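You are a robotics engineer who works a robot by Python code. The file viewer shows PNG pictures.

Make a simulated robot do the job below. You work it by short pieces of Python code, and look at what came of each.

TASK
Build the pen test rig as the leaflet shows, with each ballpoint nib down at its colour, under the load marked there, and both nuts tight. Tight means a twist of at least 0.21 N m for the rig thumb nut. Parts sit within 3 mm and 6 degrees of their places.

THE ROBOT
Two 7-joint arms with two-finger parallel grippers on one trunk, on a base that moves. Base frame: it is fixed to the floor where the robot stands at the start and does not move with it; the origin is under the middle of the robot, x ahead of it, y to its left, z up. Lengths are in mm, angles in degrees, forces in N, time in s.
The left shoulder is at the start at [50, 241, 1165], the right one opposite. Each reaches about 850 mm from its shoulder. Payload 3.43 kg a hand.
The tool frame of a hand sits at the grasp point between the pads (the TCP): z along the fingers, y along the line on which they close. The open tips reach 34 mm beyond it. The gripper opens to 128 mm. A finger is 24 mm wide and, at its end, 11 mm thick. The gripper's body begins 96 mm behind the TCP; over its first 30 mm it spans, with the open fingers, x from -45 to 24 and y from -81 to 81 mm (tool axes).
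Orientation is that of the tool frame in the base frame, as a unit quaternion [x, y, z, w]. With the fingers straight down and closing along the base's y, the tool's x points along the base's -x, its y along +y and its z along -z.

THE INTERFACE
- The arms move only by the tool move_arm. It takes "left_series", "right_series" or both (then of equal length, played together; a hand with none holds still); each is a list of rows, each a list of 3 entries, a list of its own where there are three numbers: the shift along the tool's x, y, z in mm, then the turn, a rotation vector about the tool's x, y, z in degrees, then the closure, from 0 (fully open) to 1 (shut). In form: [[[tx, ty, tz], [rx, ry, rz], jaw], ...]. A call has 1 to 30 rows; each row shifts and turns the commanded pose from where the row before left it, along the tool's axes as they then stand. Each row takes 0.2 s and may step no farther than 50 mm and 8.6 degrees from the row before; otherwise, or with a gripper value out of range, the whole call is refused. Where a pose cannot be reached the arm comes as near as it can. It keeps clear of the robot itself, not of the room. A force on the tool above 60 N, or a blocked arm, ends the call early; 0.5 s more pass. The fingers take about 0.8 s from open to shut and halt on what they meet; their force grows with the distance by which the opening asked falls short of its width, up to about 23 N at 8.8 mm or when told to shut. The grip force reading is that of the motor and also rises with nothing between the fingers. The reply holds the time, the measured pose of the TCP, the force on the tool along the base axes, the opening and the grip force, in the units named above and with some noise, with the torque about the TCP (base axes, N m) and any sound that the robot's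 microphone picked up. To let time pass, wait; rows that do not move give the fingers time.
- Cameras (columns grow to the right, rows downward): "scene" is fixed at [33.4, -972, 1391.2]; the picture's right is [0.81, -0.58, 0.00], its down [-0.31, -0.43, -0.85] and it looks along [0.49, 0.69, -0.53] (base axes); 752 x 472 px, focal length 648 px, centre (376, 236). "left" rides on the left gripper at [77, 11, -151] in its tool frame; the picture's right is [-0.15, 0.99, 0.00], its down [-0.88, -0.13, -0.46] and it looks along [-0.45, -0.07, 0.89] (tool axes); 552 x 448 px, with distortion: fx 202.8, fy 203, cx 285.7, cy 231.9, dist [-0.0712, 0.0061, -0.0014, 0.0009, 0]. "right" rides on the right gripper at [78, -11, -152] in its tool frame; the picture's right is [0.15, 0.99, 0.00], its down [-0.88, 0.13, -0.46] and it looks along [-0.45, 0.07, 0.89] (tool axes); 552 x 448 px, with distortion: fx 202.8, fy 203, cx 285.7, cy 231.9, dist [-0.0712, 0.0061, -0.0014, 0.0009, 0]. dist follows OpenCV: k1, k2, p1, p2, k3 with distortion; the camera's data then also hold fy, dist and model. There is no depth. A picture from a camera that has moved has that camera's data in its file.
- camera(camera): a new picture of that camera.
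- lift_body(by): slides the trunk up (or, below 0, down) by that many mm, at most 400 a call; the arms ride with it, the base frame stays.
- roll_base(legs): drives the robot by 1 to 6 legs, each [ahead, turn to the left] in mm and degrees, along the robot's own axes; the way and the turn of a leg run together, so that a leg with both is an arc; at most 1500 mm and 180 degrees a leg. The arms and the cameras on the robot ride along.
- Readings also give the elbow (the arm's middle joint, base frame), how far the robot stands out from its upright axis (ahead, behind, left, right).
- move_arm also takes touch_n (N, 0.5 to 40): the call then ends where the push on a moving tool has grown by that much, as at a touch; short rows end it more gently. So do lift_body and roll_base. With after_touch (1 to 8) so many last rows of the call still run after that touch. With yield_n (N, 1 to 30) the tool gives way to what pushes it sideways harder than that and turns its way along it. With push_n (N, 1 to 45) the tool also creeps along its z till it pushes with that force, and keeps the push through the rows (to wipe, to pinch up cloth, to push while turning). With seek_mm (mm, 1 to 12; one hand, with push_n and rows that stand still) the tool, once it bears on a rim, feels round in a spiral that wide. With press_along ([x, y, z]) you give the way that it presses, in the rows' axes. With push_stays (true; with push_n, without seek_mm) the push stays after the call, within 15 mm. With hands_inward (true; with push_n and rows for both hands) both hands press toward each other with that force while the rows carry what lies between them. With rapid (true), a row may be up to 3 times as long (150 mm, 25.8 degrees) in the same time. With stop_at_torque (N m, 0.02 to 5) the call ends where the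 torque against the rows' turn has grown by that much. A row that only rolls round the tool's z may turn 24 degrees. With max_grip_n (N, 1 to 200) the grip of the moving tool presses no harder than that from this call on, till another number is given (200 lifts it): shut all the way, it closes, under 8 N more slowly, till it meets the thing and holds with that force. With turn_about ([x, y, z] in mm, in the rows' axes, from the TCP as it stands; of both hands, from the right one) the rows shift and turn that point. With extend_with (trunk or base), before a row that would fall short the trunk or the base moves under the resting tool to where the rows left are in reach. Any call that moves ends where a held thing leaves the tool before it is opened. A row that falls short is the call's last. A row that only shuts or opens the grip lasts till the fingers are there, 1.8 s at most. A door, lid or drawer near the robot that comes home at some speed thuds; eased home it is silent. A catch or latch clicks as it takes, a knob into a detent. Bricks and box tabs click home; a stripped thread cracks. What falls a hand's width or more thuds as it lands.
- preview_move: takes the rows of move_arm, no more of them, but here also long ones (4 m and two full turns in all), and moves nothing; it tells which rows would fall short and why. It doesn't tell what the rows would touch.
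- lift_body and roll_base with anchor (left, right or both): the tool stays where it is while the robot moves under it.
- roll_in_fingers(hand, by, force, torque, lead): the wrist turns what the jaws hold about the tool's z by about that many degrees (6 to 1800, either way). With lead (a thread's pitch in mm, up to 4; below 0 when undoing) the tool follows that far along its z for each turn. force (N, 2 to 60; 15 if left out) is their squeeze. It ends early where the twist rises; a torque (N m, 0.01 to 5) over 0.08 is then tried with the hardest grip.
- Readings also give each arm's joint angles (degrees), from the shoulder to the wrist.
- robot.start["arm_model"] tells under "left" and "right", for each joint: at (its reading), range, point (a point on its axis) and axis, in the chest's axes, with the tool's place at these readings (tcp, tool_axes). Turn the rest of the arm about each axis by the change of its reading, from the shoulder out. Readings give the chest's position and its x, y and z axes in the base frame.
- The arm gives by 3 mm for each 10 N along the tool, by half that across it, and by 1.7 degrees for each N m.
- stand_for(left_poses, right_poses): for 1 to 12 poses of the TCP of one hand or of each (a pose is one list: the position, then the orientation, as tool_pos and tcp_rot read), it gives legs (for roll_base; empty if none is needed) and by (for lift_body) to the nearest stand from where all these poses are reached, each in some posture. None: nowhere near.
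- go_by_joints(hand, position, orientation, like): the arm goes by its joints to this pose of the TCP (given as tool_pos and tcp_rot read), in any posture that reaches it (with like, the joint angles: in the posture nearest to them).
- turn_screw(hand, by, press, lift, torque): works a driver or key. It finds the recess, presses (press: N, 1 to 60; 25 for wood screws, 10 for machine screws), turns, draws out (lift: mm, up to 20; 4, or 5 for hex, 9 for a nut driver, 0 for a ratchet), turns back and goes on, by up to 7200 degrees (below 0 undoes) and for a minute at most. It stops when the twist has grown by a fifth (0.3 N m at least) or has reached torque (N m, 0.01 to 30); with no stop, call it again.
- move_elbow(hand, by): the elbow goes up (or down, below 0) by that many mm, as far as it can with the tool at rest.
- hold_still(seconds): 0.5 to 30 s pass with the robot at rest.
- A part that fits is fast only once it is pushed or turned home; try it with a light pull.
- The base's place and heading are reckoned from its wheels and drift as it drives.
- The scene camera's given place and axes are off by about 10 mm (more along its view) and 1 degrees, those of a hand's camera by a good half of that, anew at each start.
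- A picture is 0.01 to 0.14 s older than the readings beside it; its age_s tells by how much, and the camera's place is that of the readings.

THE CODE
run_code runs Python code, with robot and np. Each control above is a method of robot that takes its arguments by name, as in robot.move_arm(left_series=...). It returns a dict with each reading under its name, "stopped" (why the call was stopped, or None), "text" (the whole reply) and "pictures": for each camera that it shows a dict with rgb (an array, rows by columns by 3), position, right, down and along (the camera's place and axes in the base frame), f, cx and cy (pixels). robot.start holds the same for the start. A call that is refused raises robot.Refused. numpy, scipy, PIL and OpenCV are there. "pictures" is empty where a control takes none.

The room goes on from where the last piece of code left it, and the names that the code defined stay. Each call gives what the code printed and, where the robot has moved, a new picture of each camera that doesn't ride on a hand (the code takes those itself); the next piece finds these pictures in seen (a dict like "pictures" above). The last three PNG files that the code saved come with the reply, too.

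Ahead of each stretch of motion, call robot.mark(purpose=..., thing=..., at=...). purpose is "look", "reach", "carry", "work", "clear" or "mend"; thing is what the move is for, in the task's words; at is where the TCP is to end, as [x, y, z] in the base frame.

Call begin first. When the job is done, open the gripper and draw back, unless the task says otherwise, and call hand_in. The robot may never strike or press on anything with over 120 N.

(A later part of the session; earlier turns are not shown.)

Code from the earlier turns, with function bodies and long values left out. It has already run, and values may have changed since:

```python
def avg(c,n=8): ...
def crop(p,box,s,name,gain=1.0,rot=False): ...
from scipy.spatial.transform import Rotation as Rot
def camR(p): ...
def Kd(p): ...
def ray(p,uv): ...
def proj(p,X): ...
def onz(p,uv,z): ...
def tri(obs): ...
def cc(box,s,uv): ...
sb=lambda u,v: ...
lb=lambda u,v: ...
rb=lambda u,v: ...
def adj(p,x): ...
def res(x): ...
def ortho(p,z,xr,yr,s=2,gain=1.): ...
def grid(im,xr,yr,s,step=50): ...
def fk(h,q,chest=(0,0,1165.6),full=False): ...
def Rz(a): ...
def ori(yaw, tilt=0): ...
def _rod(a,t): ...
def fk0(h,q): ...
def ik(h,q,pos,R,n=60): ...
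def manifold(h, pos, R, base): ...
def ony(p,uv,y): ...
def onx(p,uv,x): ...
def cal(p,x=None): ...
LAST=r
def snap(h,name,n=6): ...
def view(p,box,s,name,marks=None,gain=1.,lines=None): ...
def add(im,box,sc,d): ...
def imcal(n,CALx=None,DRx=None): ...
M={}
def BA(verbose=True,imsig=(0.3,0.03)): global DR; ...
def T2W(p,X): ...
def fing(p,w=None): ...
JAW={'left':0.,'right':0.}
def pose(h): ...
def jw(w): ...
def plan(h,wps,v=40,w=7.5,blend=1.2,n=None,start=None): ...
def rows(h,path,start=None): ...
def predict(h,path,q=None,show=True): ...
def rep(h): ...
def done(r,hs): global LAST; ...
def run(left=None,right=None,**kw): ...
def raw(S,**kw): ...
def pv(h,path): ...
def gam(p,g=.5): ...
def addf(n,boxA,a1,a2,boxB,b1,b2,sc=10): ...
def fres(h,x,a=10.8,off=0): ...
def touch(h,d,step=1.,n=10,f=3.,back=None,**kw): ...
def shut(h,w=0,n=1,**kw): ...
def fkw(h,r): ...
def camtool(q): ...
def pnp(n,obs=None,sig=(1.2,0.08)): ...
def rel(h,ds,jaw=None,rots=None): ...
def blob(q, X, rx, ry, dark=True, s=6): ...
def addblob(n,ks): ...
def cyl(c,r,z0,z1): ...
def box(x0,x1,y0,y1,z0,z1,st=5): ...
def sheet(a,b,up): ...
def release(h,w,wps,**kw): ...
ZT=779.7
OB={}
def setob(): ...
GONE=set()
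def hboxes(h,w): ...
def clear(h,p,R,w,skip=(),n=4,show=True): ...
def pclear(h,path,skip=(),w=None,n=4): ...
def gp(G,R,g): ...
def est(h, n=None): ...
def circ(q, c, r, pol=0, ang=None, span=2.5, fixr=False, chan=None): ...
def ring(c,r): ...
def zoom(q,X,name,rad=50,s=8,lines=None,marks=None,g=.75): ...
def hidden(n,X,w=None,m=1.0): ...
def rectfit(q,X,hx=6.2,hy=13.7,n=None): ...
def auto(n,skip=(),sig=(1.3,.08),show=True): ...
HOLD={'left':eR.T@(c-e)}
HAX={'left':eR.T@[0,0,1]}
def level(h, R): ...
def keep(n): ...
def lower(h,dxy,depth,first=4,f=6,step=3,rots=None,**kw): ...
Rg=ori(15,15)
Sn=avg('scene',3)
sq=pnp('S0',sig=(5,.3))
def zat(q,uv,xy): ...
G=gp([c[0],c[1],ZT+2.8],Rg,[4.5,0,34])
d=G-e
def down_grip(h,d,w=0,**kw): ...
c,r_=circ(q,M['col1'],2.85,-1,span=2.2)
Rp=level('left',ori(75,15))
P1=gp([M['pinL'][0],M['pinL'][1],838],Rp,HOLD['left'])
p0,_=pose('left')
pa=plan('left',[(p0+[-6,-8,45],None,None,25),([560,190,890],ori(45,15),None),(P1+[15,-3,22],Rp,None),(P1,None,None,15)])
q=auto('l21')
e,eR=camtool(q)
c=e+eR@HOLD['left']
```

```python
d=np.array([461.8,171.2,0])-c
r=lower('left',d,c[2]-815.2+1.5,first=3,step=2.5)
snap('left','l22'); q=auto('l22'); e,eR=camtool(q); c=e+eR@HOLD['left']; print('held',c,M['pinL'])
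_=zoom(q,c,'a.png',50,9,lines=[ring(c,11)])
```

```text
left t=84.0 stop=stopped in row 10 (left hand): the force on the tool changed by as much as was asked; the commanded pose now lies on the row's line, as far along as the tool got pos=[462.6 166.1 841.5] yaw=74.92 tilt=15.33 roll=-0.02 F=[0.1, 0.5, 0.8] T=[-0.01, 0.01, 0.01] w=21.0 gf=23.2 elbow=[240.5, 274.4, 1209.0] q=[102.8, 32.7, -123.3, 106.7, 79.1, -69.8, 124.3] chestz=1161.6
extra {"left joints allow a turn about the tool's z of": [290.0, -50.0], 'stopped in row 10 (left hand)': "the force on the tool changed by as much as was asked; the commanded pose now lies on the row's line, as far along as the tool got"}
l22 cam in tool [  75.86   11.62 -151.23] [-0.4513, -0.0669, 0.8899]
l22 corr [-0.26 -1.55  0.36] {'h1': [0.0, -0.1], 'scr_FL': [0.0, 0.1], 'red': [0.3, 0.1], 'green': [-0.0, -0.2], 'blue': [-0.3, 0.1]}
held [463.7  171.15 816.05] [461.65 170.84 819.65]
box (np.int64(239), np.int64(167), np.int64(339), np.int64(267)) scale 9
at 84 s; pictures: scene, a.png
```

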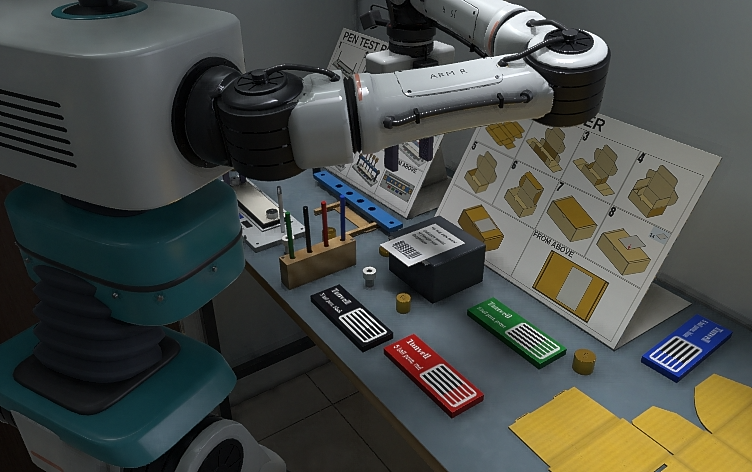

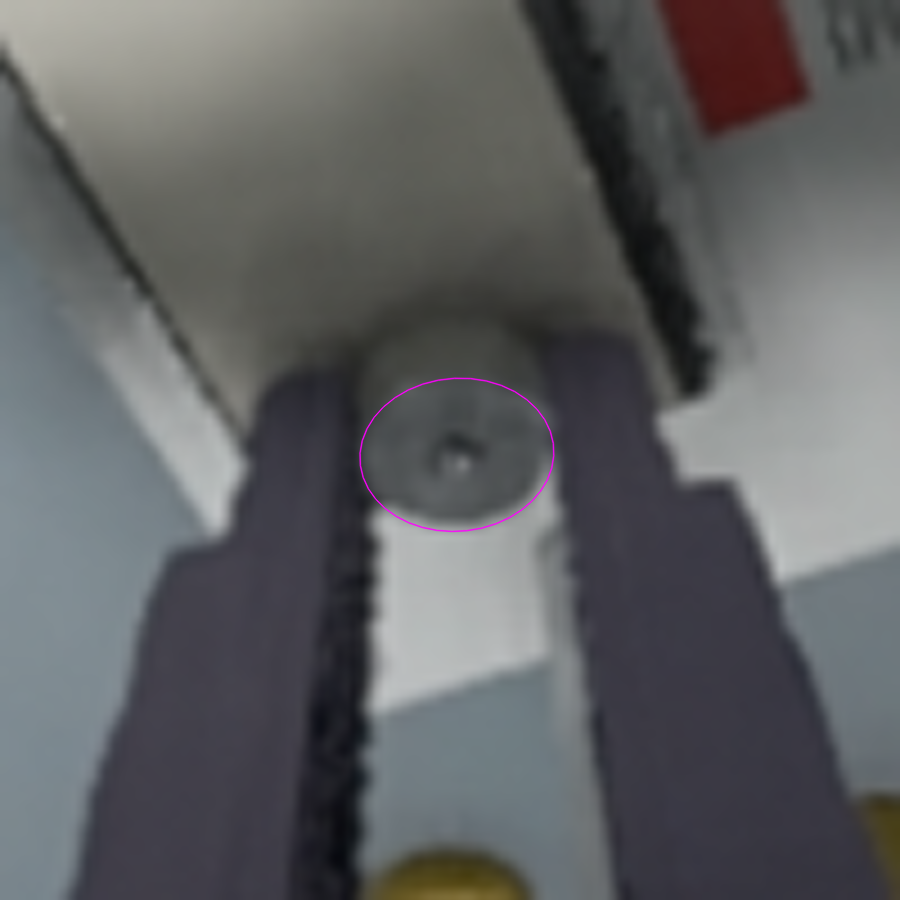

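```python
OB['colL']=cyl([462.5,171.2],11,804,816)
Rg=ori(18,10); G=gp([M['sp2'][0],M['sp2'][1],M['sp2'][2]-26],Rg,[2.5,0,34]); print(G); clear('left',G,Rg,32,skip=('sp2',))
p0,_=pose('left')
robot.mark(purpose='clear',thing='second collar',at=(p0+[0,-5,45]).round(0).tolist())
shut('left',33)
robot.mark(purpose='reach',thing='spacer tube',at=G.round(0).tolist())
pa=plan('left',[(p0+[0,-5,40],None,None,25),([530,150,915],ori(50,13),None),(G+[-25,-3,62],Rg,32),(G+[0,0,40],None,None,20)]); predict('left',pa); pclear('left',pa[1:]); pv('left',pa)
run(left=pa); snap('left','l23'); q=auto('l23'); e,eR=camtool(q); print(e,est('left','l23')[0])
c,r_=circ(q,M['sp2'],3.9,-1); c2,r2=circ(q,M['sp2'],8.3,span=1.5); c3,r3=circ(q,[M['sp2'][0],M['sp2'][1],ZT],8,-1,ang=[(120,280)])
_=view(gam(q,.8),(130,20,430,300),3.5,'a.png',M,lines=[ring(c2,r2),ring(c3,r3)])
Sn=avg('scene',3); _=view(Sn,(215,150,315,240),10,'b.png',gain=1.2)
```

```text
[642.   149.92 856.09]
clear [('bar', (20.5, 'tip-1')), ('leaflet', (34.5, 'tip-1')), ('table', (40.8, 'tip1')), ('rack', (116.5, 'tip-1'))]
left t=84.8 stop=None pos=[462.6 166.1 841.5] yaw=74.92 tilt=15.33 roll=-0.02 F=[-0.1, 0.9, 0.8] T=[-0.01, 0.03, 0.0] w=33.0 gf=0.0 elbow=[240.5, 274.4, 1209.0] q=[102.8, 32.7, -123.4, 106.7, 79.1, -69.8, 124.3] chestz=1161.7
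extra {"left joints allow a turn about the tool's z of": [290.0, -50.0]}
left elbow end [ 316.  205. 1189.] ymax 273.0 zmin 1189.0 q end [  96.   14. -110.   60.   99.  -69.   37.] margin [63. 37. 24. 36. 65. 42. 48.]
path clear [('sp2', (15.8, 'tip-1', 11)), ('pins', (20.2, 'tip1', 0)), ('postL', (20.7, 'tip1', 1)), ('colL', (21.4, 'tip1', 0))]
preview every row is in reach
left t=87.8 stop=None pos=[642.4 149.5 899.3] yaw=18.22 tilt=9.94 roll=-0.32 F=[-0.6, -0.7, 0.1] T=[0.03, 0.02, -0.02] w=33.0 gf=0.0 elbow=[314.3, 207.3, 1185.0] q=[95.8, 14.5, -108.4, 60.5, 97.5, -70.0, 37.0] chestz=1162.9
extra {"left joints allow a turn about the tool's z of": [210.0, -140.0]}
l23 cam in tool [  77.42   13.61 -149.89] [-0.4514, -0.0671, 0.8899]
l23 corr [ 0.22 -1.24 -0.21] {'sp2': [-0.1, -0.0], 'nutL': [0.0, -0.1], 'barR': [0.1, 0.1], 'h0': [-0.0, 0.3], 'h1': [-0.1, -0.0], 'h2': [0.1, 0.1], 'h3': [-0.1, -0.1], 'scr_BR': [0.2, -0.1]}
[641.84 150.56 898.08] [641.95 150.52 898.61]
circle [645.24 151.13 848.17] d=8.52 inl 65 / 72
circle [644.81 151.02 848.17] d=16.41 inl 47 / 72
circle [645.08 151.16 779.7 ] d=17.92 inl 31 / 40
at 88 s; pictures: scene, a.png, b.png
```

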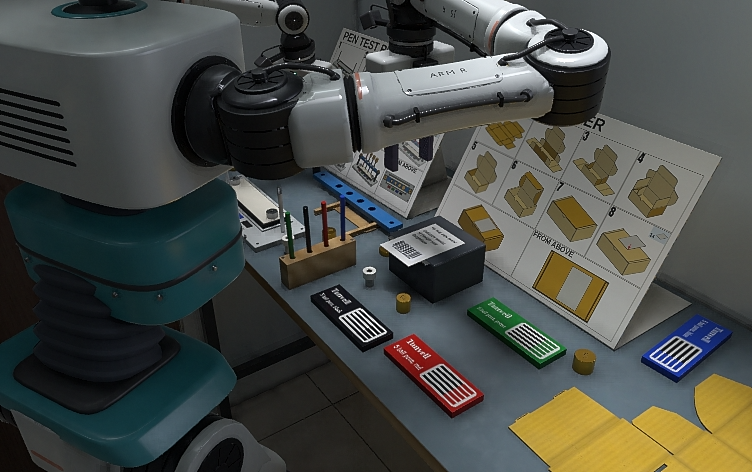

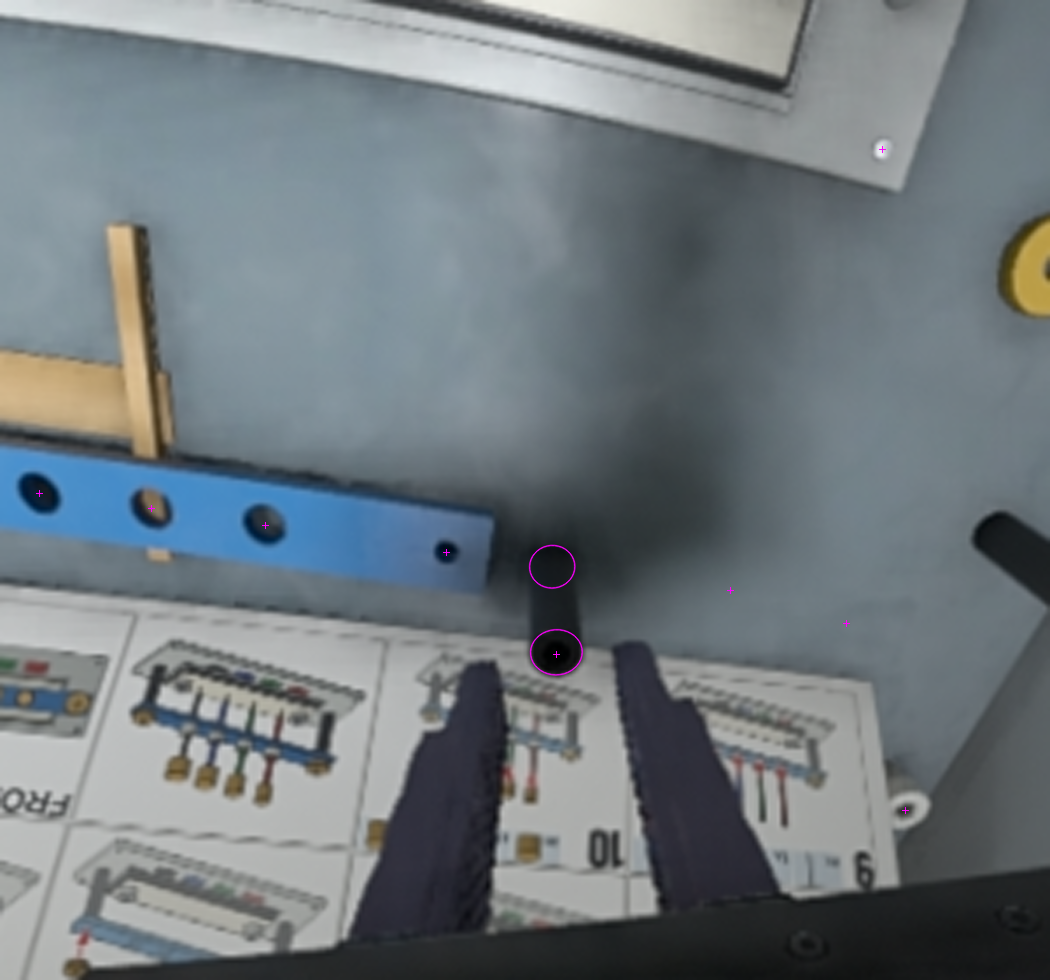

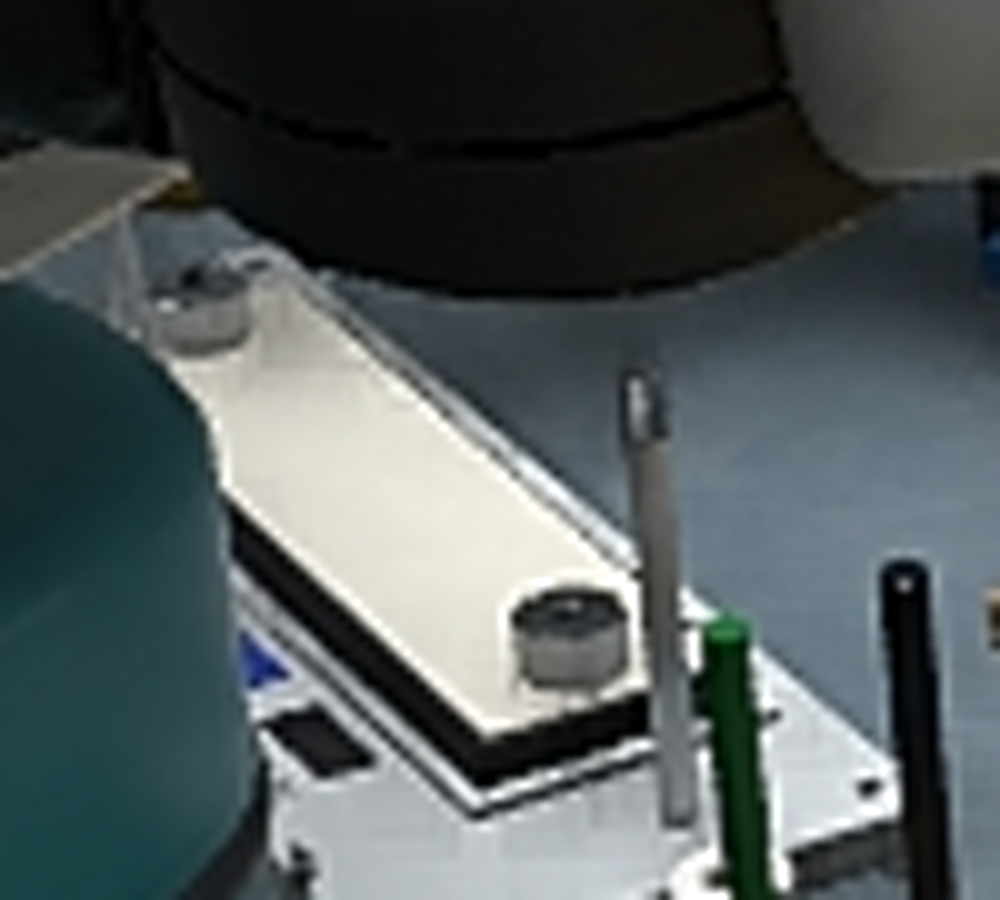

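```python
def rotfix(eR,Rt): return np.degrees(Rot.from_matrix(Rt@eR.T).as_rotvec())
def down_grip(h,d,w=0,rot=None,**kw):
    S=rel(h,[d*[.7,.7,.3],d*[.3,.3,.35],d*[0,0,.22],d*[0,0,.13]],rots=None if rot is None else [rot])+[[[0,0,0],[0,0,0],JAW[h]]]+[[[0,0,0],[0,0,0],jw(w)]]
    return raw({h:S},**kw)
G=gp([c[0],c[1],M['sp2'][2]-26],Rg,[2.5,0,34]); d=G-e; print(d,rotfix(eR,Rg))
down_grip('left',d,rot=rotfix(eR,Rg))
snap('left','l24'); q=auto('l24',skip=('sp2',)); e,eR=camtool(q); print(e,est('left','l24')[0])
c,r_=circ(q,M['sp2'],4.2,-1,span=2.2); c3,r3=circ(q,[M['sp2'][0],M['sp2'][1],ZT],8.5,-1,ang=[(120,280)],fixr=True)
HOLD['left']=eR.T@(c-e); HAX['left']=eR.T@[0,0,1]; print(HOLD,HAX)
_=zoom(q,M['sp2']-[0,0,30],'a.png',60,8,lines=[ring(c,r_),ring(c,8.5),ring([c[0],c[1],ZT],8.5)],g=.55)
```

```text
[  0.13  -0.5  -41.99] [ 0.26  0.12 -0.08]
left t=89.6 stop=None pos=[641.6 151.8 855.6] yaw=18.26 tilt=9.90 roll=0.15 F=[-0.4, -1.1, 0.5] T=[0.02, -0.01, 0.01] w=16.4 gf=23.2 elbow=[321.5, 202.4, 1168.1] q=[92.6, 13.2, -111.2, 58.7, 97.0, -65.9, 36.9] chestz=1161.0
extra {"left joints allow a turn about the tool's z of": [210.0, -140.0]}
l24 cam in tool [  76.48   11.78 -151.17] [-0.4493, -0.0677, 0.8908]
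l24 corr [-0.49 -0.77 -0.54] {'sp1': [-0.0, -0.2], 'nutL': [0.0, 0.1], 'barL': [0.1, 0.1], 'barR': [0.1, -0.1], 'h0': [-0.0, 0.1], 'h1': [-0.2, 0.1], 'h2': [0.1, 0.0], 'h3': [-0.1, -0.2]}
[641.28 151.5  855.21] [641.99 152.04 855.9 ]
circle [644.35 152.75 848.17] d=9.03 inl 64 / 72
circle [643.44 151.81 779.7 ] d=17.00 inl 24 / 40
{'left': array([-2.06,  0.22,  7.5 ])} {'left': array([-0.17,  0.  , -0.99])}
box (np.int64(228), np.int64(153), np.int64(348), np.int64(273)) scale 8
at 90 s; pictures: scene, a.png
```

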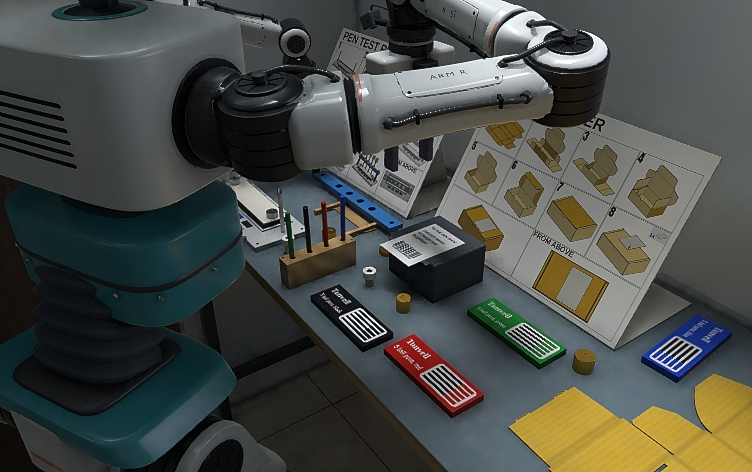

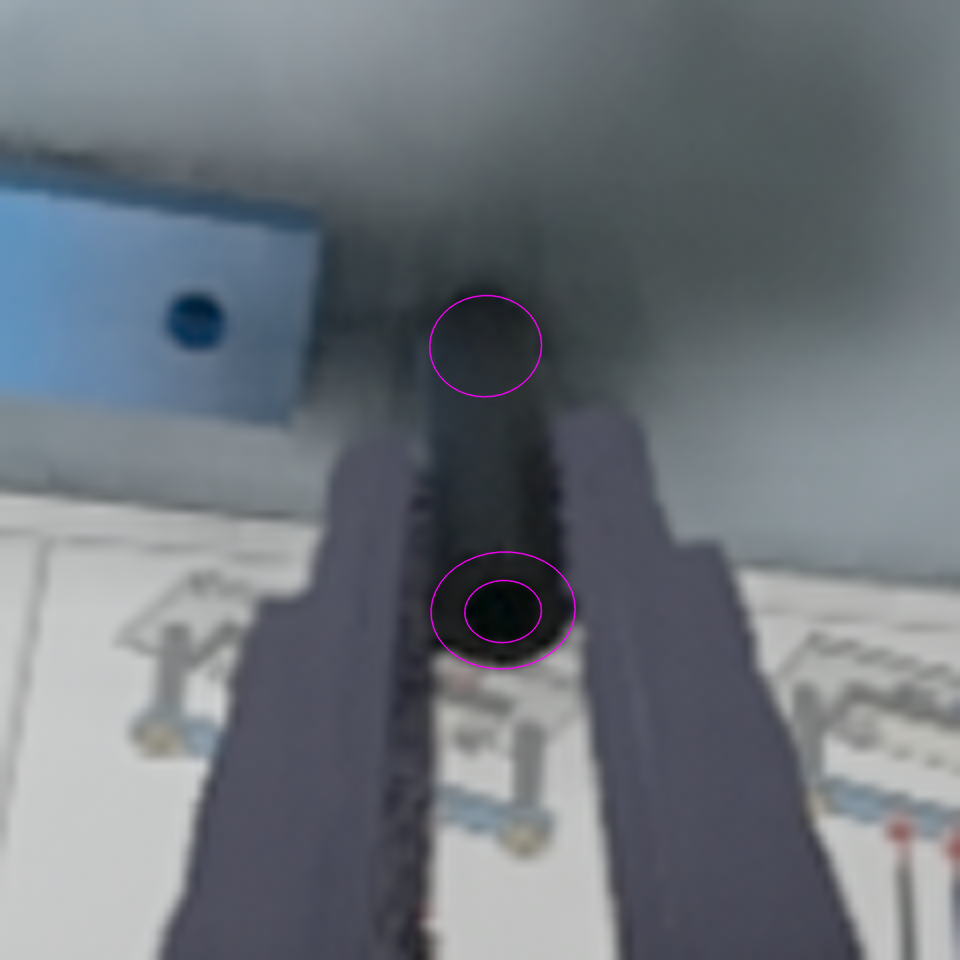

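```python
GONE.add('sp2'); setob(); LS=68.5
HAX['left']=np.array([-np.sin(np.radians(9.9)),0,-np.cos(np.radians(9.9))]); HOLD['left'][1]=0.1
Rp=level('left',ori(25,10)); P1=gp([M['postR'][0],M['postR'][1],883+LS+6],Rp,HOLD['left'])
robot.mark(purpose='carry',thing='spacer tube onto the right post',at=(P1-[0,0,97]).round(0).tolist())
p0,_=pose('left')
pa=plan('left',[(p0+[-6,0,50],None,None,25),([560,70,975],Rp,None),(P1+[8,8,16],Rp,None),(P1,None,None,12)]); predict('left',pa); pclear('left',pa[1:],w=17); pv('left',pa)
run(left=pa); snap('left','l25'); q=auto('l25'); e,eR=camtool(q); print(e,est('left','l25')[0]); c=e+eR@HOLD['left']; b=c-LS*eR@HAX['left']; print('held',c,b,M['postR'])
_=zoom(q,b,'a.png',70,7,lines=[ring(c,8.4),ring(b,8.4),ring(M['postR'],4),ring(M['postR']-[0,0,91.5],4)],g=.7,marks=M)
Sn=avg('scene',3); _=view(Sn,(235,130,325,240),9,'b.png',gain=1.5)
```

```text
left elbow end [ 293.  199. 1284.] ymax 226.0 zmin 1173.0 q end [ 115.   15. -106.  115.   98.  -73.   95.] margin [54. 37. 36. 29. 64. 40. 77.]
path clear [('postR', (46.8, 'tip-1', 10)), ('bar', (53.3, 'tip-1', 0)), ('leaflet', (56.2, 'tip-1', 0)), ('table', (73.3, 'tip-1', 0))]
preview every row is in reach
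left t=92.4 stop=None pos=[458.3 -39.5 963.6] yaw=24.54 tilt=9.80 roll=-0.25 F=[-0.3, -0.2, -0.4] T=[-0.01, 0.01, 0.02] w=16.4 gf=22.9 elbow=[290.3, 200.4, 1282.9] q=[114.5, 15.6, -106.5, 115.3, 97.7, -72.3, 94.6] chestz=1162.9
extra {"left joints allow a turn about the tool's z of": [260.0, -80.0]}
l25 cam in tool [  77.43   10.28 -151.54] [-0.4528, -0.0651, 0.8893]
l25 corr [0.01 0.22 0.03] {'bushA': [-0.1, -0.3], 'bushC': [0.4, 0.3], 'scr_BL': [-0.2, 0.1], 'green': [0.0, -0.0], 'blue': [-0.1, -0.1], 'black': [0.2, 0.1]}
[458.45 -39.95 964.36] [458.39 -39.76 964.27]
held [461.45 -38.5  957.33] [461.6  -38.66 888.83] [463.07 -39.2  883.02]
box (np.int64(218), np.int64(126), np.int64(358), np.int64(266)) scale 7
at 92 s; pictures: scene, a.png, b.png
```

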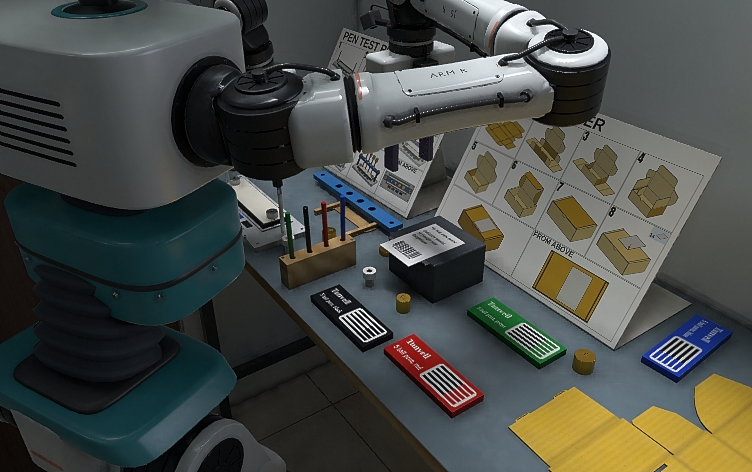

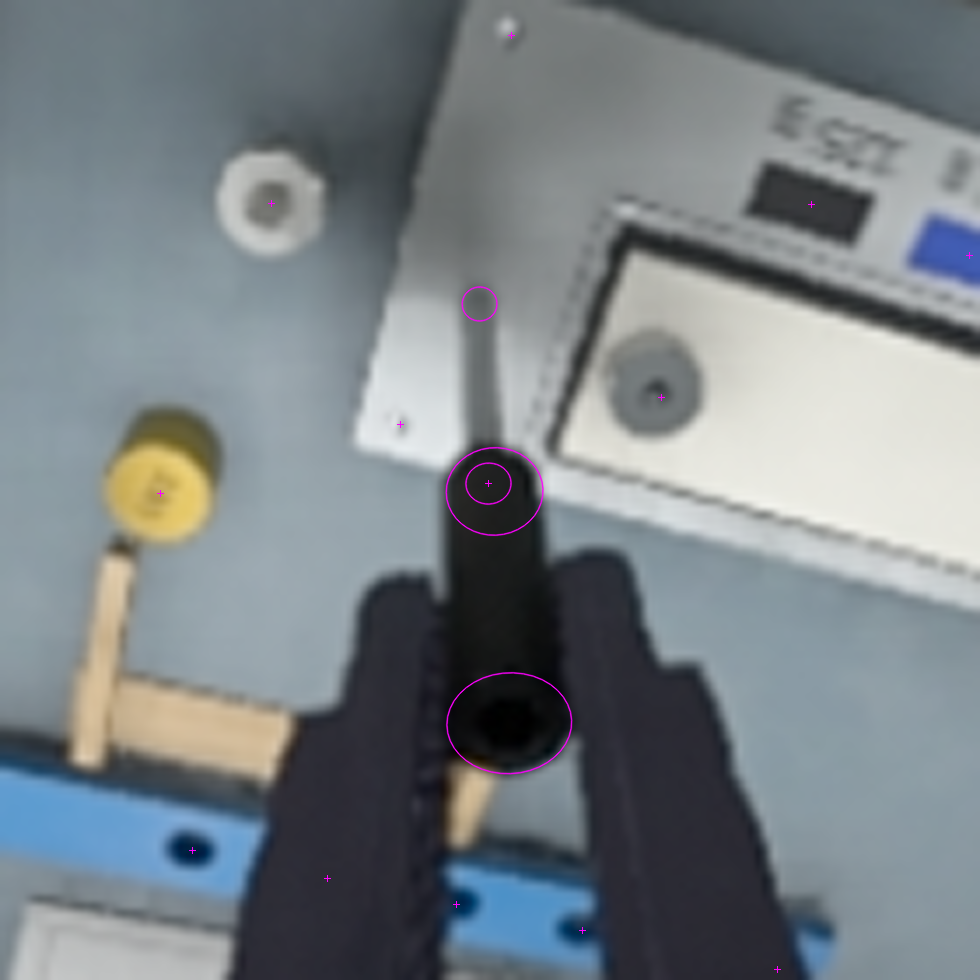

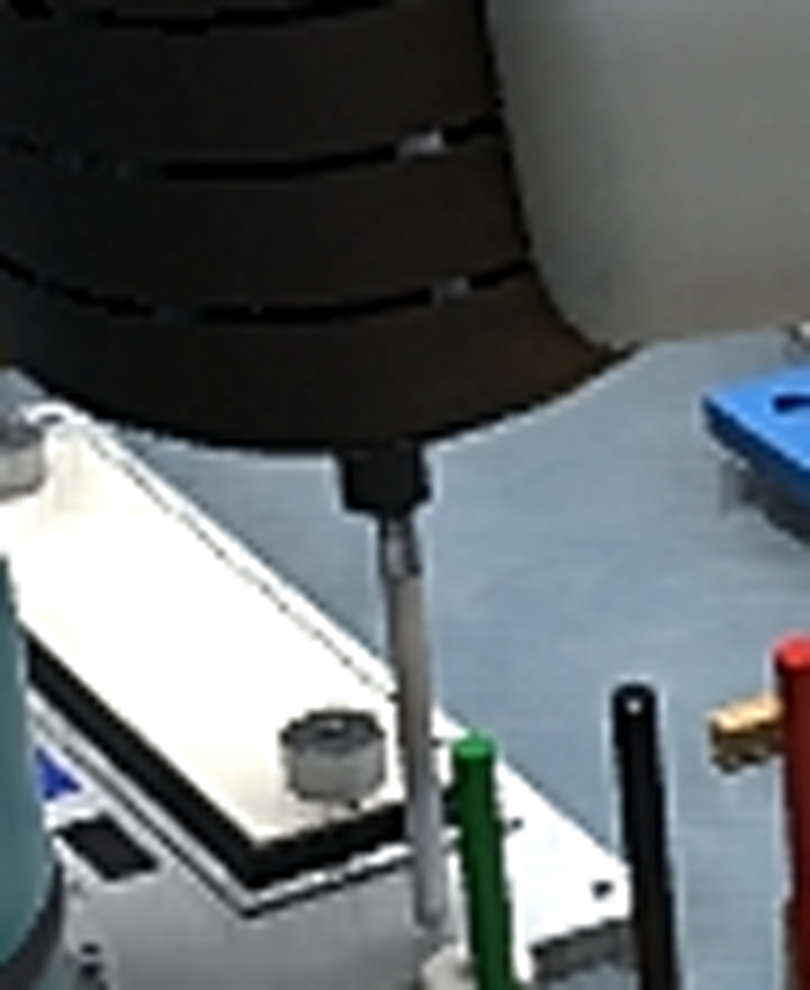

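```python
d=M['postR']-b
r=lower('left',d,16,first=2,step=2,f=4,rots=[rotfix(eR,Rp)*[1,1,0]*0])
snap('left','l26'); q=auto('l26'); e,eR=camtool(q); c=e+eR@HOLD['left']; b=c-LS*eR@HAX['left']; print('held',c,b,M['postR'])
_=zoom(q,b,'a.png',70,7,lines=[ring(c,8.4),ring(b,8.4),ring(M['postR']-[0,0,91.5],4)],g=.7,marks=M)
```

```text
left t=94.3 stop=None pos=[460.4 -41.3 948.2] yaw=24.53 tilt=9.78 roll=-0.37 F=[0.4, 0.4, 0.2] T=[-0.03, 0.02, 0.02] w=16.4 gf=22.4 elbow=[294.3, 197.6, 1274.7] q=[112.7, 15.0, -107.9, 115.2, 95.3, -71.0, 95.6] chestz=1162.9
extra {"left joints allow a turn about the tool's z of": [260.0, -120.0]}
l26 cam in tool [  77.11   12.09 -149.45] [-0.4532, -0.0655, 0.889]
l26 corr [-0.78 -0.15  1.37] {'bushA': [-0.1, -0.1], 'scr_BL': [-0.1, 0.0], 'green': [0.0, -0.0], 'blue': [-0.0, 0.0], 'black': [0.2, 0.1]}
held [462.72 -38.93 941.28] [462.94 -39.29 872.78] [463.07 -39.2  883.02]
box (np.int64(218), np.int64(126), np.int64(358), np.int64(266)) scale 7
at 94 s; pictures: scene, a.png
```

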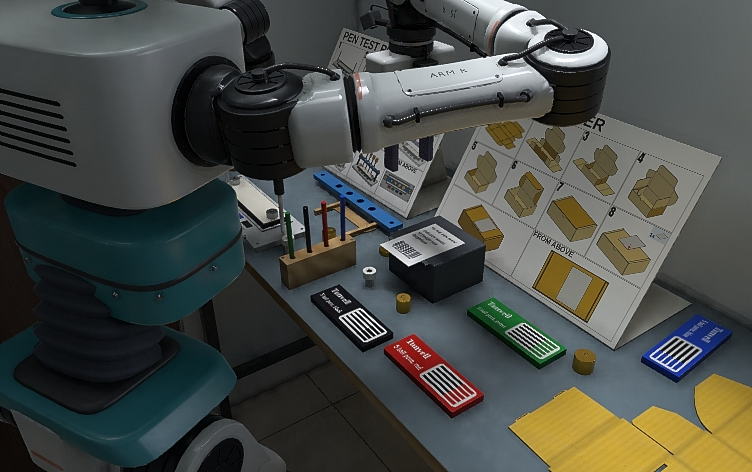

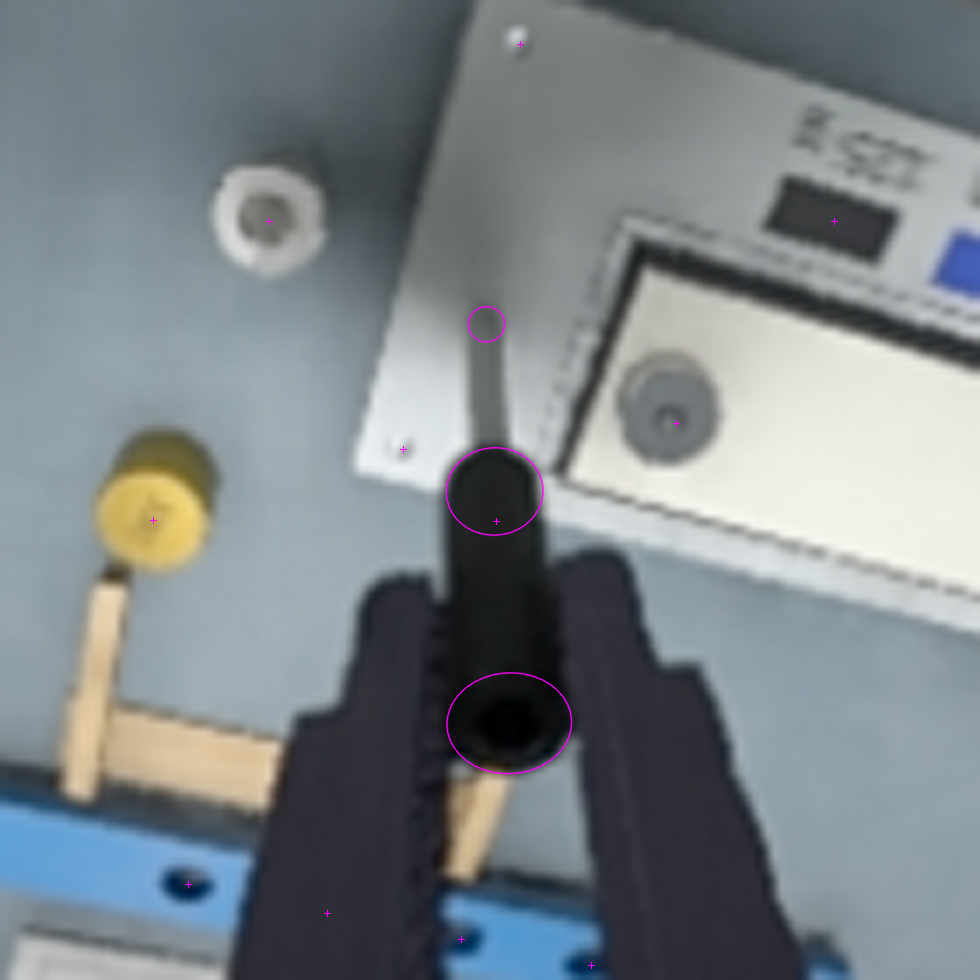

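```python
dep=b[2]-791.7
r=raw({'left':rel('left',[[0,0,-(dep-5)/15]]*15+[[0,0,-2]]*4)},touch_n=7)
snap('left','l27'); q=auto('l27'); e,eR=camtool(q); c=e+eR@HOLD['left']; b=c-LS*eR@HAX['left']; print('held',c,b,M['postR'])
_=zoom(q,c-[0,0,20],'a.png',70,7,lines=[ring(c,8.4),ring(b,8.4)],g=.7,marks=M)
```

```text
left t=98.8 stop=stopped in row 19 (left hand): the force on the tool changed by as much as was asked; the commanded pose now lies on the row's line, as far along as the tool got pos=[461.3 -41.7 867.3] yaw=24.53 tilt=9.78 roll=-0.37 F=[0.0, 0.2, 1.0] T=[0.02, -0.01, -0.01] w=16.4 gf=22.9 elbow=[317.1, 193.3, 1229.4] q=[104.8, 11.7, -115.8, 113.9, 84.0, -64.8, 100.6] chestz=1162.4
extra {"left joints allow a turn about the tool's z of": [270.0, -70.0], 'stopped in row 19 (left hand)': "the force on the tool changed by as much as was asked; the commanded pose now lies on the row's line, as far along as the tool got"}
l27 cam in tool [  76.64   11.52 -150.48] [-0.4535, -0.066, 0.8889]
l27 corr [-1.54  0.27 -0.2 ] {'scr_FL': [0.0, -0.1], 'scr_FR': [0.1, -0.3], 'green': [-0.1, 0.0], 'blue': [-0.2, 0.1], 'black': [0.1, 0.2]}
held [463.34 -39.18 859.94] [463.56 -39.47 791.44] [463.07 -39.2  883.02]
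box (np.int64(220), np.int64(147), np.int64(360), np.int64(287)) scale 7
at 99 s; pictures: scene, a.png
```

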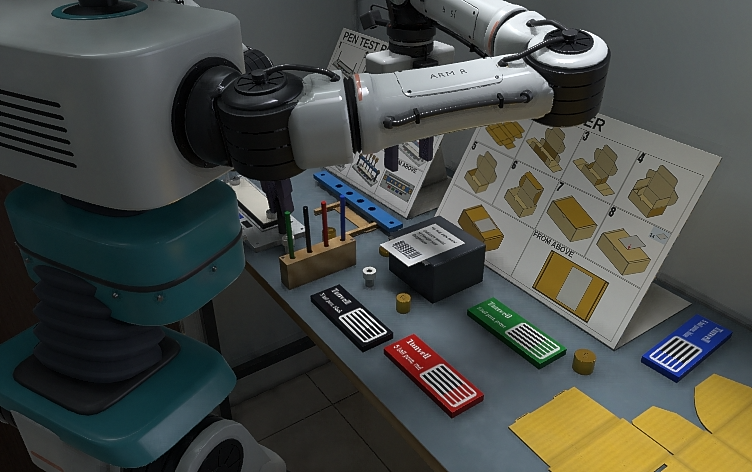

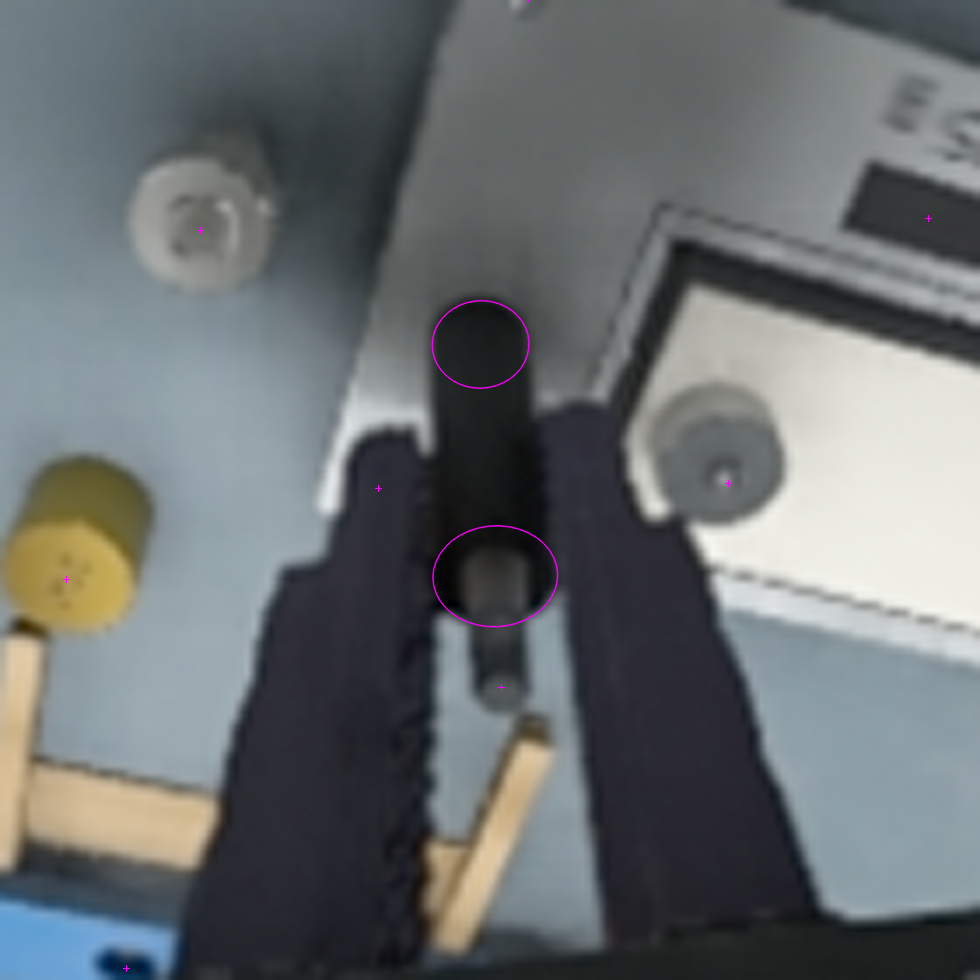

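```python
OB['spR']=cyl(M['postR'],8.4,792,860)
Rg=ori(68,13); G=gp([M['sp1'][0],M['sp1'][1],M['sp1'][2]-26],Rg,[3,0,34]); print(G); clear('left',G,Rg,32,skip=('sp1',))
p0,_=pose('left')
robot.mark(purpose='clear',thing='spacer tube',at=(p0+[0,0,65]).round(0).tolist())
shut('left',31)
robot.mark(purpose='reach',thing='second spacer tube',at=G.round(0).tolist())
pa=plan('left',[(p0+[0,0,68],None,None,28),([545,150,950],ori(48,12),None),(G+[-8,-22,66],Rg,32),(G+[0,0,40],None,None,20)]); predict('left',pa); pclear('left',pa[1:]); pv('left',pa)
run(left=pa); snap('left','l28'); q=auto('l28'); e,eR=camtool(q); print(e,est('left','l28')[0])
c,r_=circ(q,M['sp1'],4.2,-1); c2,r2=circ(q,M['sp1'],8.3,span=1.5); c3,r3=circ(q,[M['sp1'][0],M['sp1'][1],ZT],8.4,-1,ang=[(170,330)],fixr=True)
_=view(gam(q,.7),(130,20,430,300),3.5,'a.png',M,lines=[ring(c,8.4),ring(c3,r3)])
```

```text
[597.09 317.4  855.95]
clear [('wall', (27.2, 'body')), ('table', (40.4, 'tip1')), ('nutL', (61.9, 'tip1')), ('leaflet', (65.3, 'tip-1'))]
left t=99.7 stop=None pos=[461.3 -41.7 867.3] yaw=24.53 tilt=9.78 roll=-0.37 F=[-0.6, -0.2, -0.6] T=[0.0, 0.04, 0.01] w=32.0 gf=0.1 elbow=[317.1, 193.3, 1229.4] q=[104.8, 11.6, -115.8, 113.9, 84.0, -64.8, 100.6] chestz=1162.4
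extra {"left joints allow a turn about the tool's z of": [270.0, -70.0]}
left elbow end [ 285.  240. 1192.] ymax 254.0 zmin 1192.0 q end [  98.   23. -117.   52.   98.  -71.   70.] margin [58. 35. 30. 29. 66. 42. 72.]
path clear [('postR', (9.8, 'tip1', 0)), ('spR', (11.5, 'tip1', 0)), ('sp1', (15.6, 'tip1', 13)), ('wall', (28.0, 'body', 13))]
preview every row is in reach
left t=103.1 stop=None pos=[595.9 319.1 898.5] yaw=68.38 tilt=13.16 roll=0.36 F=[0.8, 0.2, -0.5] T=[0.0, 0.0, 0.03] w=32.0 gf=0.0 elbow=[285.1, 240.8, 1193.8] q=[97.1, 22.9, -115.9, 51.7, 97.1, -71.8, 70.2] chestz=1164.2
extra {"left joints allow a turn about the tool's z of": [240.0, -100.0]}
l28 cam in tool [  77.9    11.89 -151.02] [-0.4494, -0.0689, 0.8906]
l28 corr [ 0.56 -0.14 -0.67] {'sp1': [-0.1, -0.1], 'nutL': [0.2, 0.1], 'bushD': [0.3, 0.1], 'barL': [-0.0, -0.1], 'scr_BL': [-0.3, 0.0]}
[595.73 318.12 897.56] [595.61 318.67 898.17]
circle [598.92 321.98 848.15] d=8.96 inl 60 / 72
circle [598.94 321.43 848.15] d=17.19 inl 49 / 72
circle [598.92 321.33 779.7 ] d=16.80 inl 40 / 40
at 103 s; pictures: scene, a.png
```

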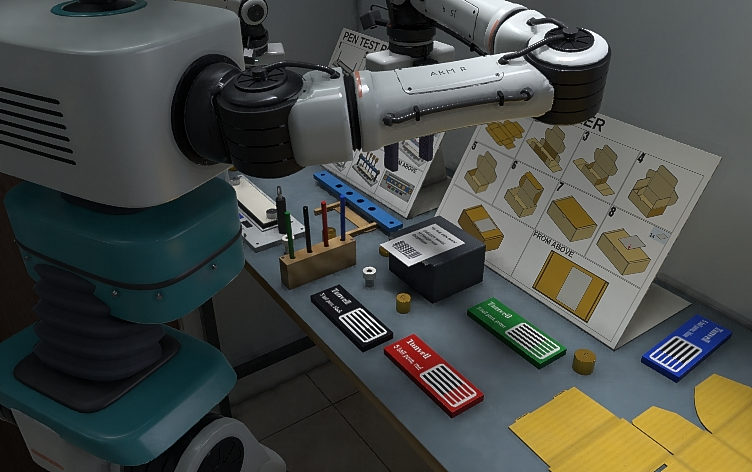

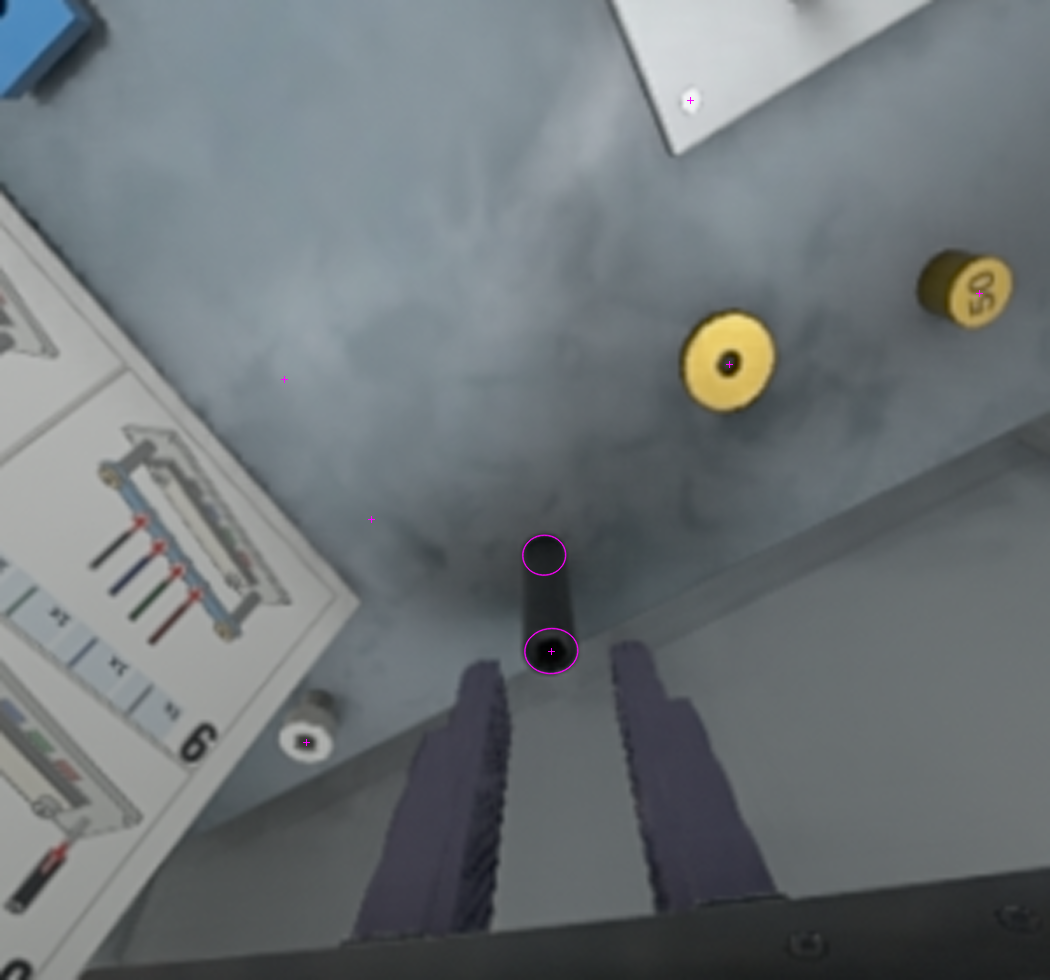

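```python
keep('l28'); add('l28',(130,20),3.5,dict(wL=(980,292)))
G=gp([c[0],321.6,M['sp1'][2]-26],Rg,[3,0,34]); d=G-e; print(d,rotfix(eR,Rg))
down_grip('left',d,rot=rotfix(eR,Rg))
snap('left','l29'); q=auto('l29',skip=('sp1',)); e,eR=camtool(q); print(e,est('left','l29')[0])
c,r_=circ(q,M['sp1'],4.3,-1,span=2.2); c3,r3=circ(q,[c[0],c[1],ZT],8.4,-1,ang=[(170,330)],fixr=True)
HOLD['left']=eR.T@(c-e); HAX['left']=eR.T@[0,0,1]; print(HOLD,HAX)
_=zoom(q,M['sp1']-[0,0,30],'a.png',60,8,lines=[ring(c,r_),ring(c,8.4),ring([c[0],c[1],ZT],8.4)],g=.55)
GONE.add('sp1'); setob(); HAX['left'][1]=0; HOLD['left'][1]=np.clip(HOLD['left'][1],-.1,.2)
Rp=level('left',ori(60,13)); P1=gp([M['postL'][0],M['postL'][1],883+LS+6],Rp,HOLD['left'])
p0,_=pose('left')
pa=plan('left',[(p0+[-3,-8,55],None,None,25),([500,230,978],Rp,None),(P1+[4,2,12],Rp,None),(P1,None,None,12)]); predict('left',pa); pclear('left',pa[1:],w=17); pv('left',pa)
predict('left',pa+plan('left',[(P1-[0,0,97],None,None)],start=(P1,Rp)))
```

```text
[  1.42  -0.91 -41.61] [-0.18 -0.2  -0.24]
left t=104.9 stop=None pos=[596.1 317.  856.5] yaw=67.88 tilt=13.06 roll=-0.35 F=[-0.1, 0.5, 0.5] T=[-0.03, 0.01, -0.01] w=16.9 gf=23.1 elbow=[286.8, 240.4, 1171.6] q=[92.5, 22.4, -115.5, 50.4, 95.2, -67.8, 70.4] chestz=1164.2
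extra {"left joints allow a turn about the tool's z of": [240.0, -100.0]}
l29 cam in tool [  76.21   10.01 -149.96] [-0.4505, -0.065, 0.8904]
l29 corr [-0.75 -0.7   0.13] {'nutL': [0.2, 0.0], 'bushD': [0.0, -0.0], 'scr_BL': [-0.2, -0.0]}
[596.41 316.93 855.76] [596.63 317.19 856.12]
circle [598.72 321.99 848.15] d=7.82 inl 40 / 72
circle [598.38 321.82 779.7 ] d=16.80 inl 36 / 40
{'left': array([-3.69, -0.2 ,  8.67])} {'left': array([-0.23, -0.  , -0.97])}
box (np.int64(229), np.int64(152), np.int64(349), np.int64(272)) scale 8
left elbow end [ 172.  296. 1257.] ymax 296.0 zmin 1174.0 q end [ 116.   44. -117.  108.   92.  -78.   94.] margin [54. 46. 30. 36. 68. 36. 78.]
path clear [('wall', (31.2, 'body', 0)), ('postL', (47.1, 'tip-1', 8)), ('table', (70.7, 'tip1', 0)), ('nutL', (82.1, 'tip1', 0))]
preview every row is in reach
left elbow end [ 194.  298. 1217.] ymax 298.0 zmin 1174.0 q end [ 105.   42. -122.  107.   81.  -68.  100.] margin [54. 46. 25. 36. 68. 36. 72.]
at 105 s; pictures: scene, a.png
```

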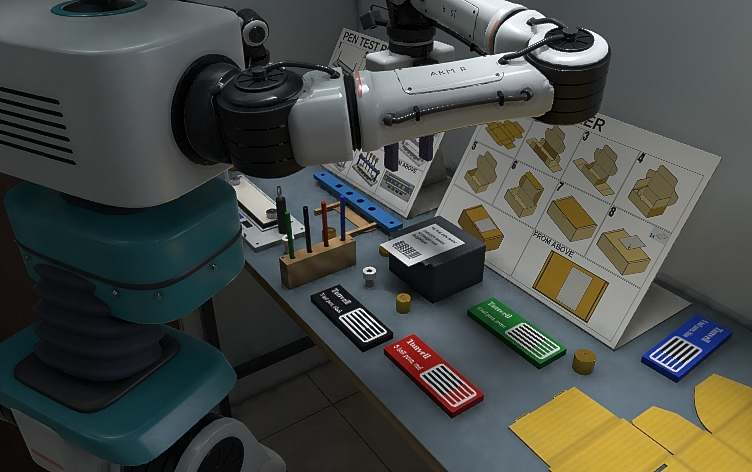

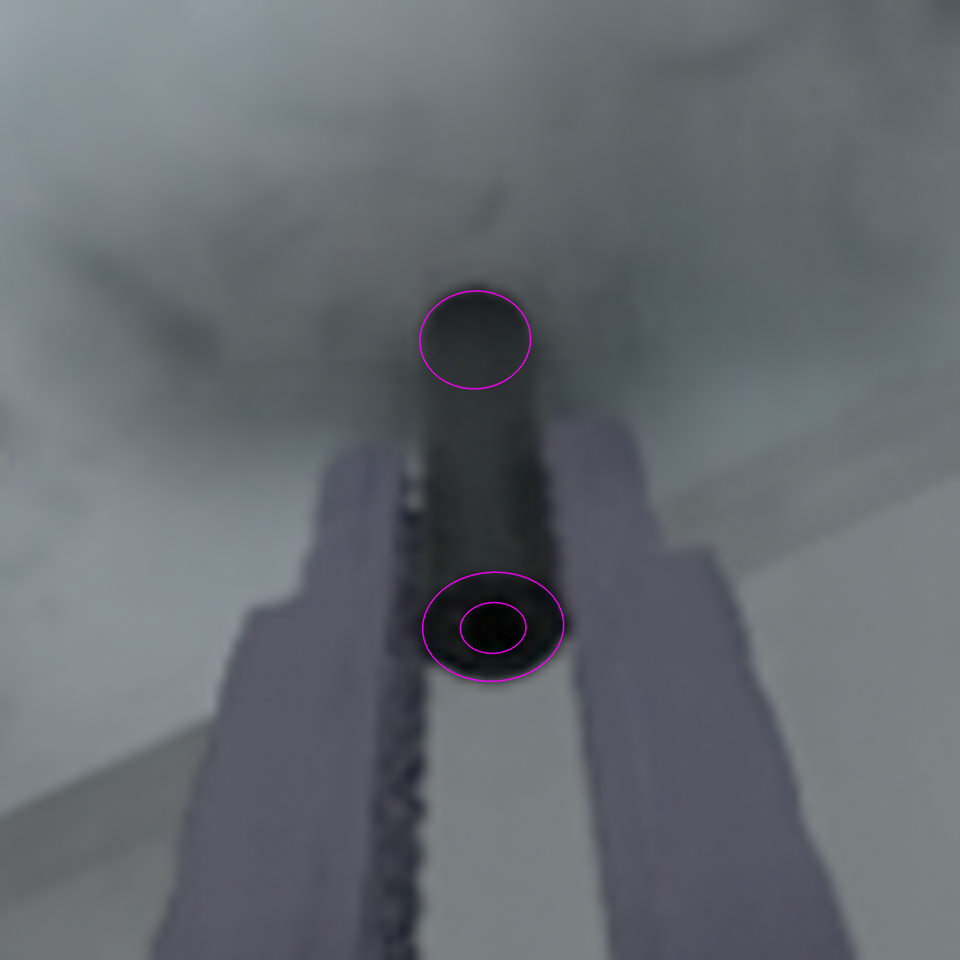

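```python
robot.mark(purpose='carry',thing='second spacer tube onto the left post',at=(P1-[0,0,97]).round(0).tolist())
run(left=pa); print(LAST['stands out']); snap('left','l30'); q=auto('l30'); e,eR=camtool(q); print(e,est('left','l30')[0]); c=e+eR@HOLD['left']; b=c-LS*eR@HAX['left']; print('held',c,b,M['postL'])
_=zoom(q,b,'a.png',70,7,lines=[ring(c,8.4),ring(b,8.4),ring(M['postL'],3),ring(M['postL']-[0,0,91.5],4)],g=.7,marks=M)
```

```text
left t=107.2 stop=None pos=[460.4 204.1 963.9] yaw=60.47 tilt=13.34 roll=0.07 F=[0.9, -0.5, -0.1] T=[0.0, 0.01, 0.01] w=16.9 gf=22.8 elbow=[171.9, 294.4, 1262.6] q=[117.0, 43.4, -118.2, 108.1, 92.3, -76.8, 95.0] chestz=1162.4
extra {"left joints allow a turn about the tool's z of": [260.0, -80.0]}
[520.0, 280.0, 512.0, 546.0]
l30 cam in tool [  75.58   12.6  -150.68] [-0.4503, -0.0668, 0.8904]
l30 corr [ 0.08 -1.22  0.74] {'h1': [-0.1, 0.0], 'h2': [0.0, 0.0], 'h3': [-0.1, -0.2], 'scr_BR': [0.2, 0.4], 'red': [0.2, 0.0], 'green': [-0.0, -0.1], 'blue': [-0.2, -0.1]}
[460.04 204.78 964.66] [460.25 205.33 964.27]
held [462.88 209.59 957.07] [462.95 209.95 888.57] [462.42 210.98 883.04]
box (np.int64(218), np.int64(124), np.int64(358), np.int64(264)) scale 7
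at 107 s; pictures: scene, a.png
```

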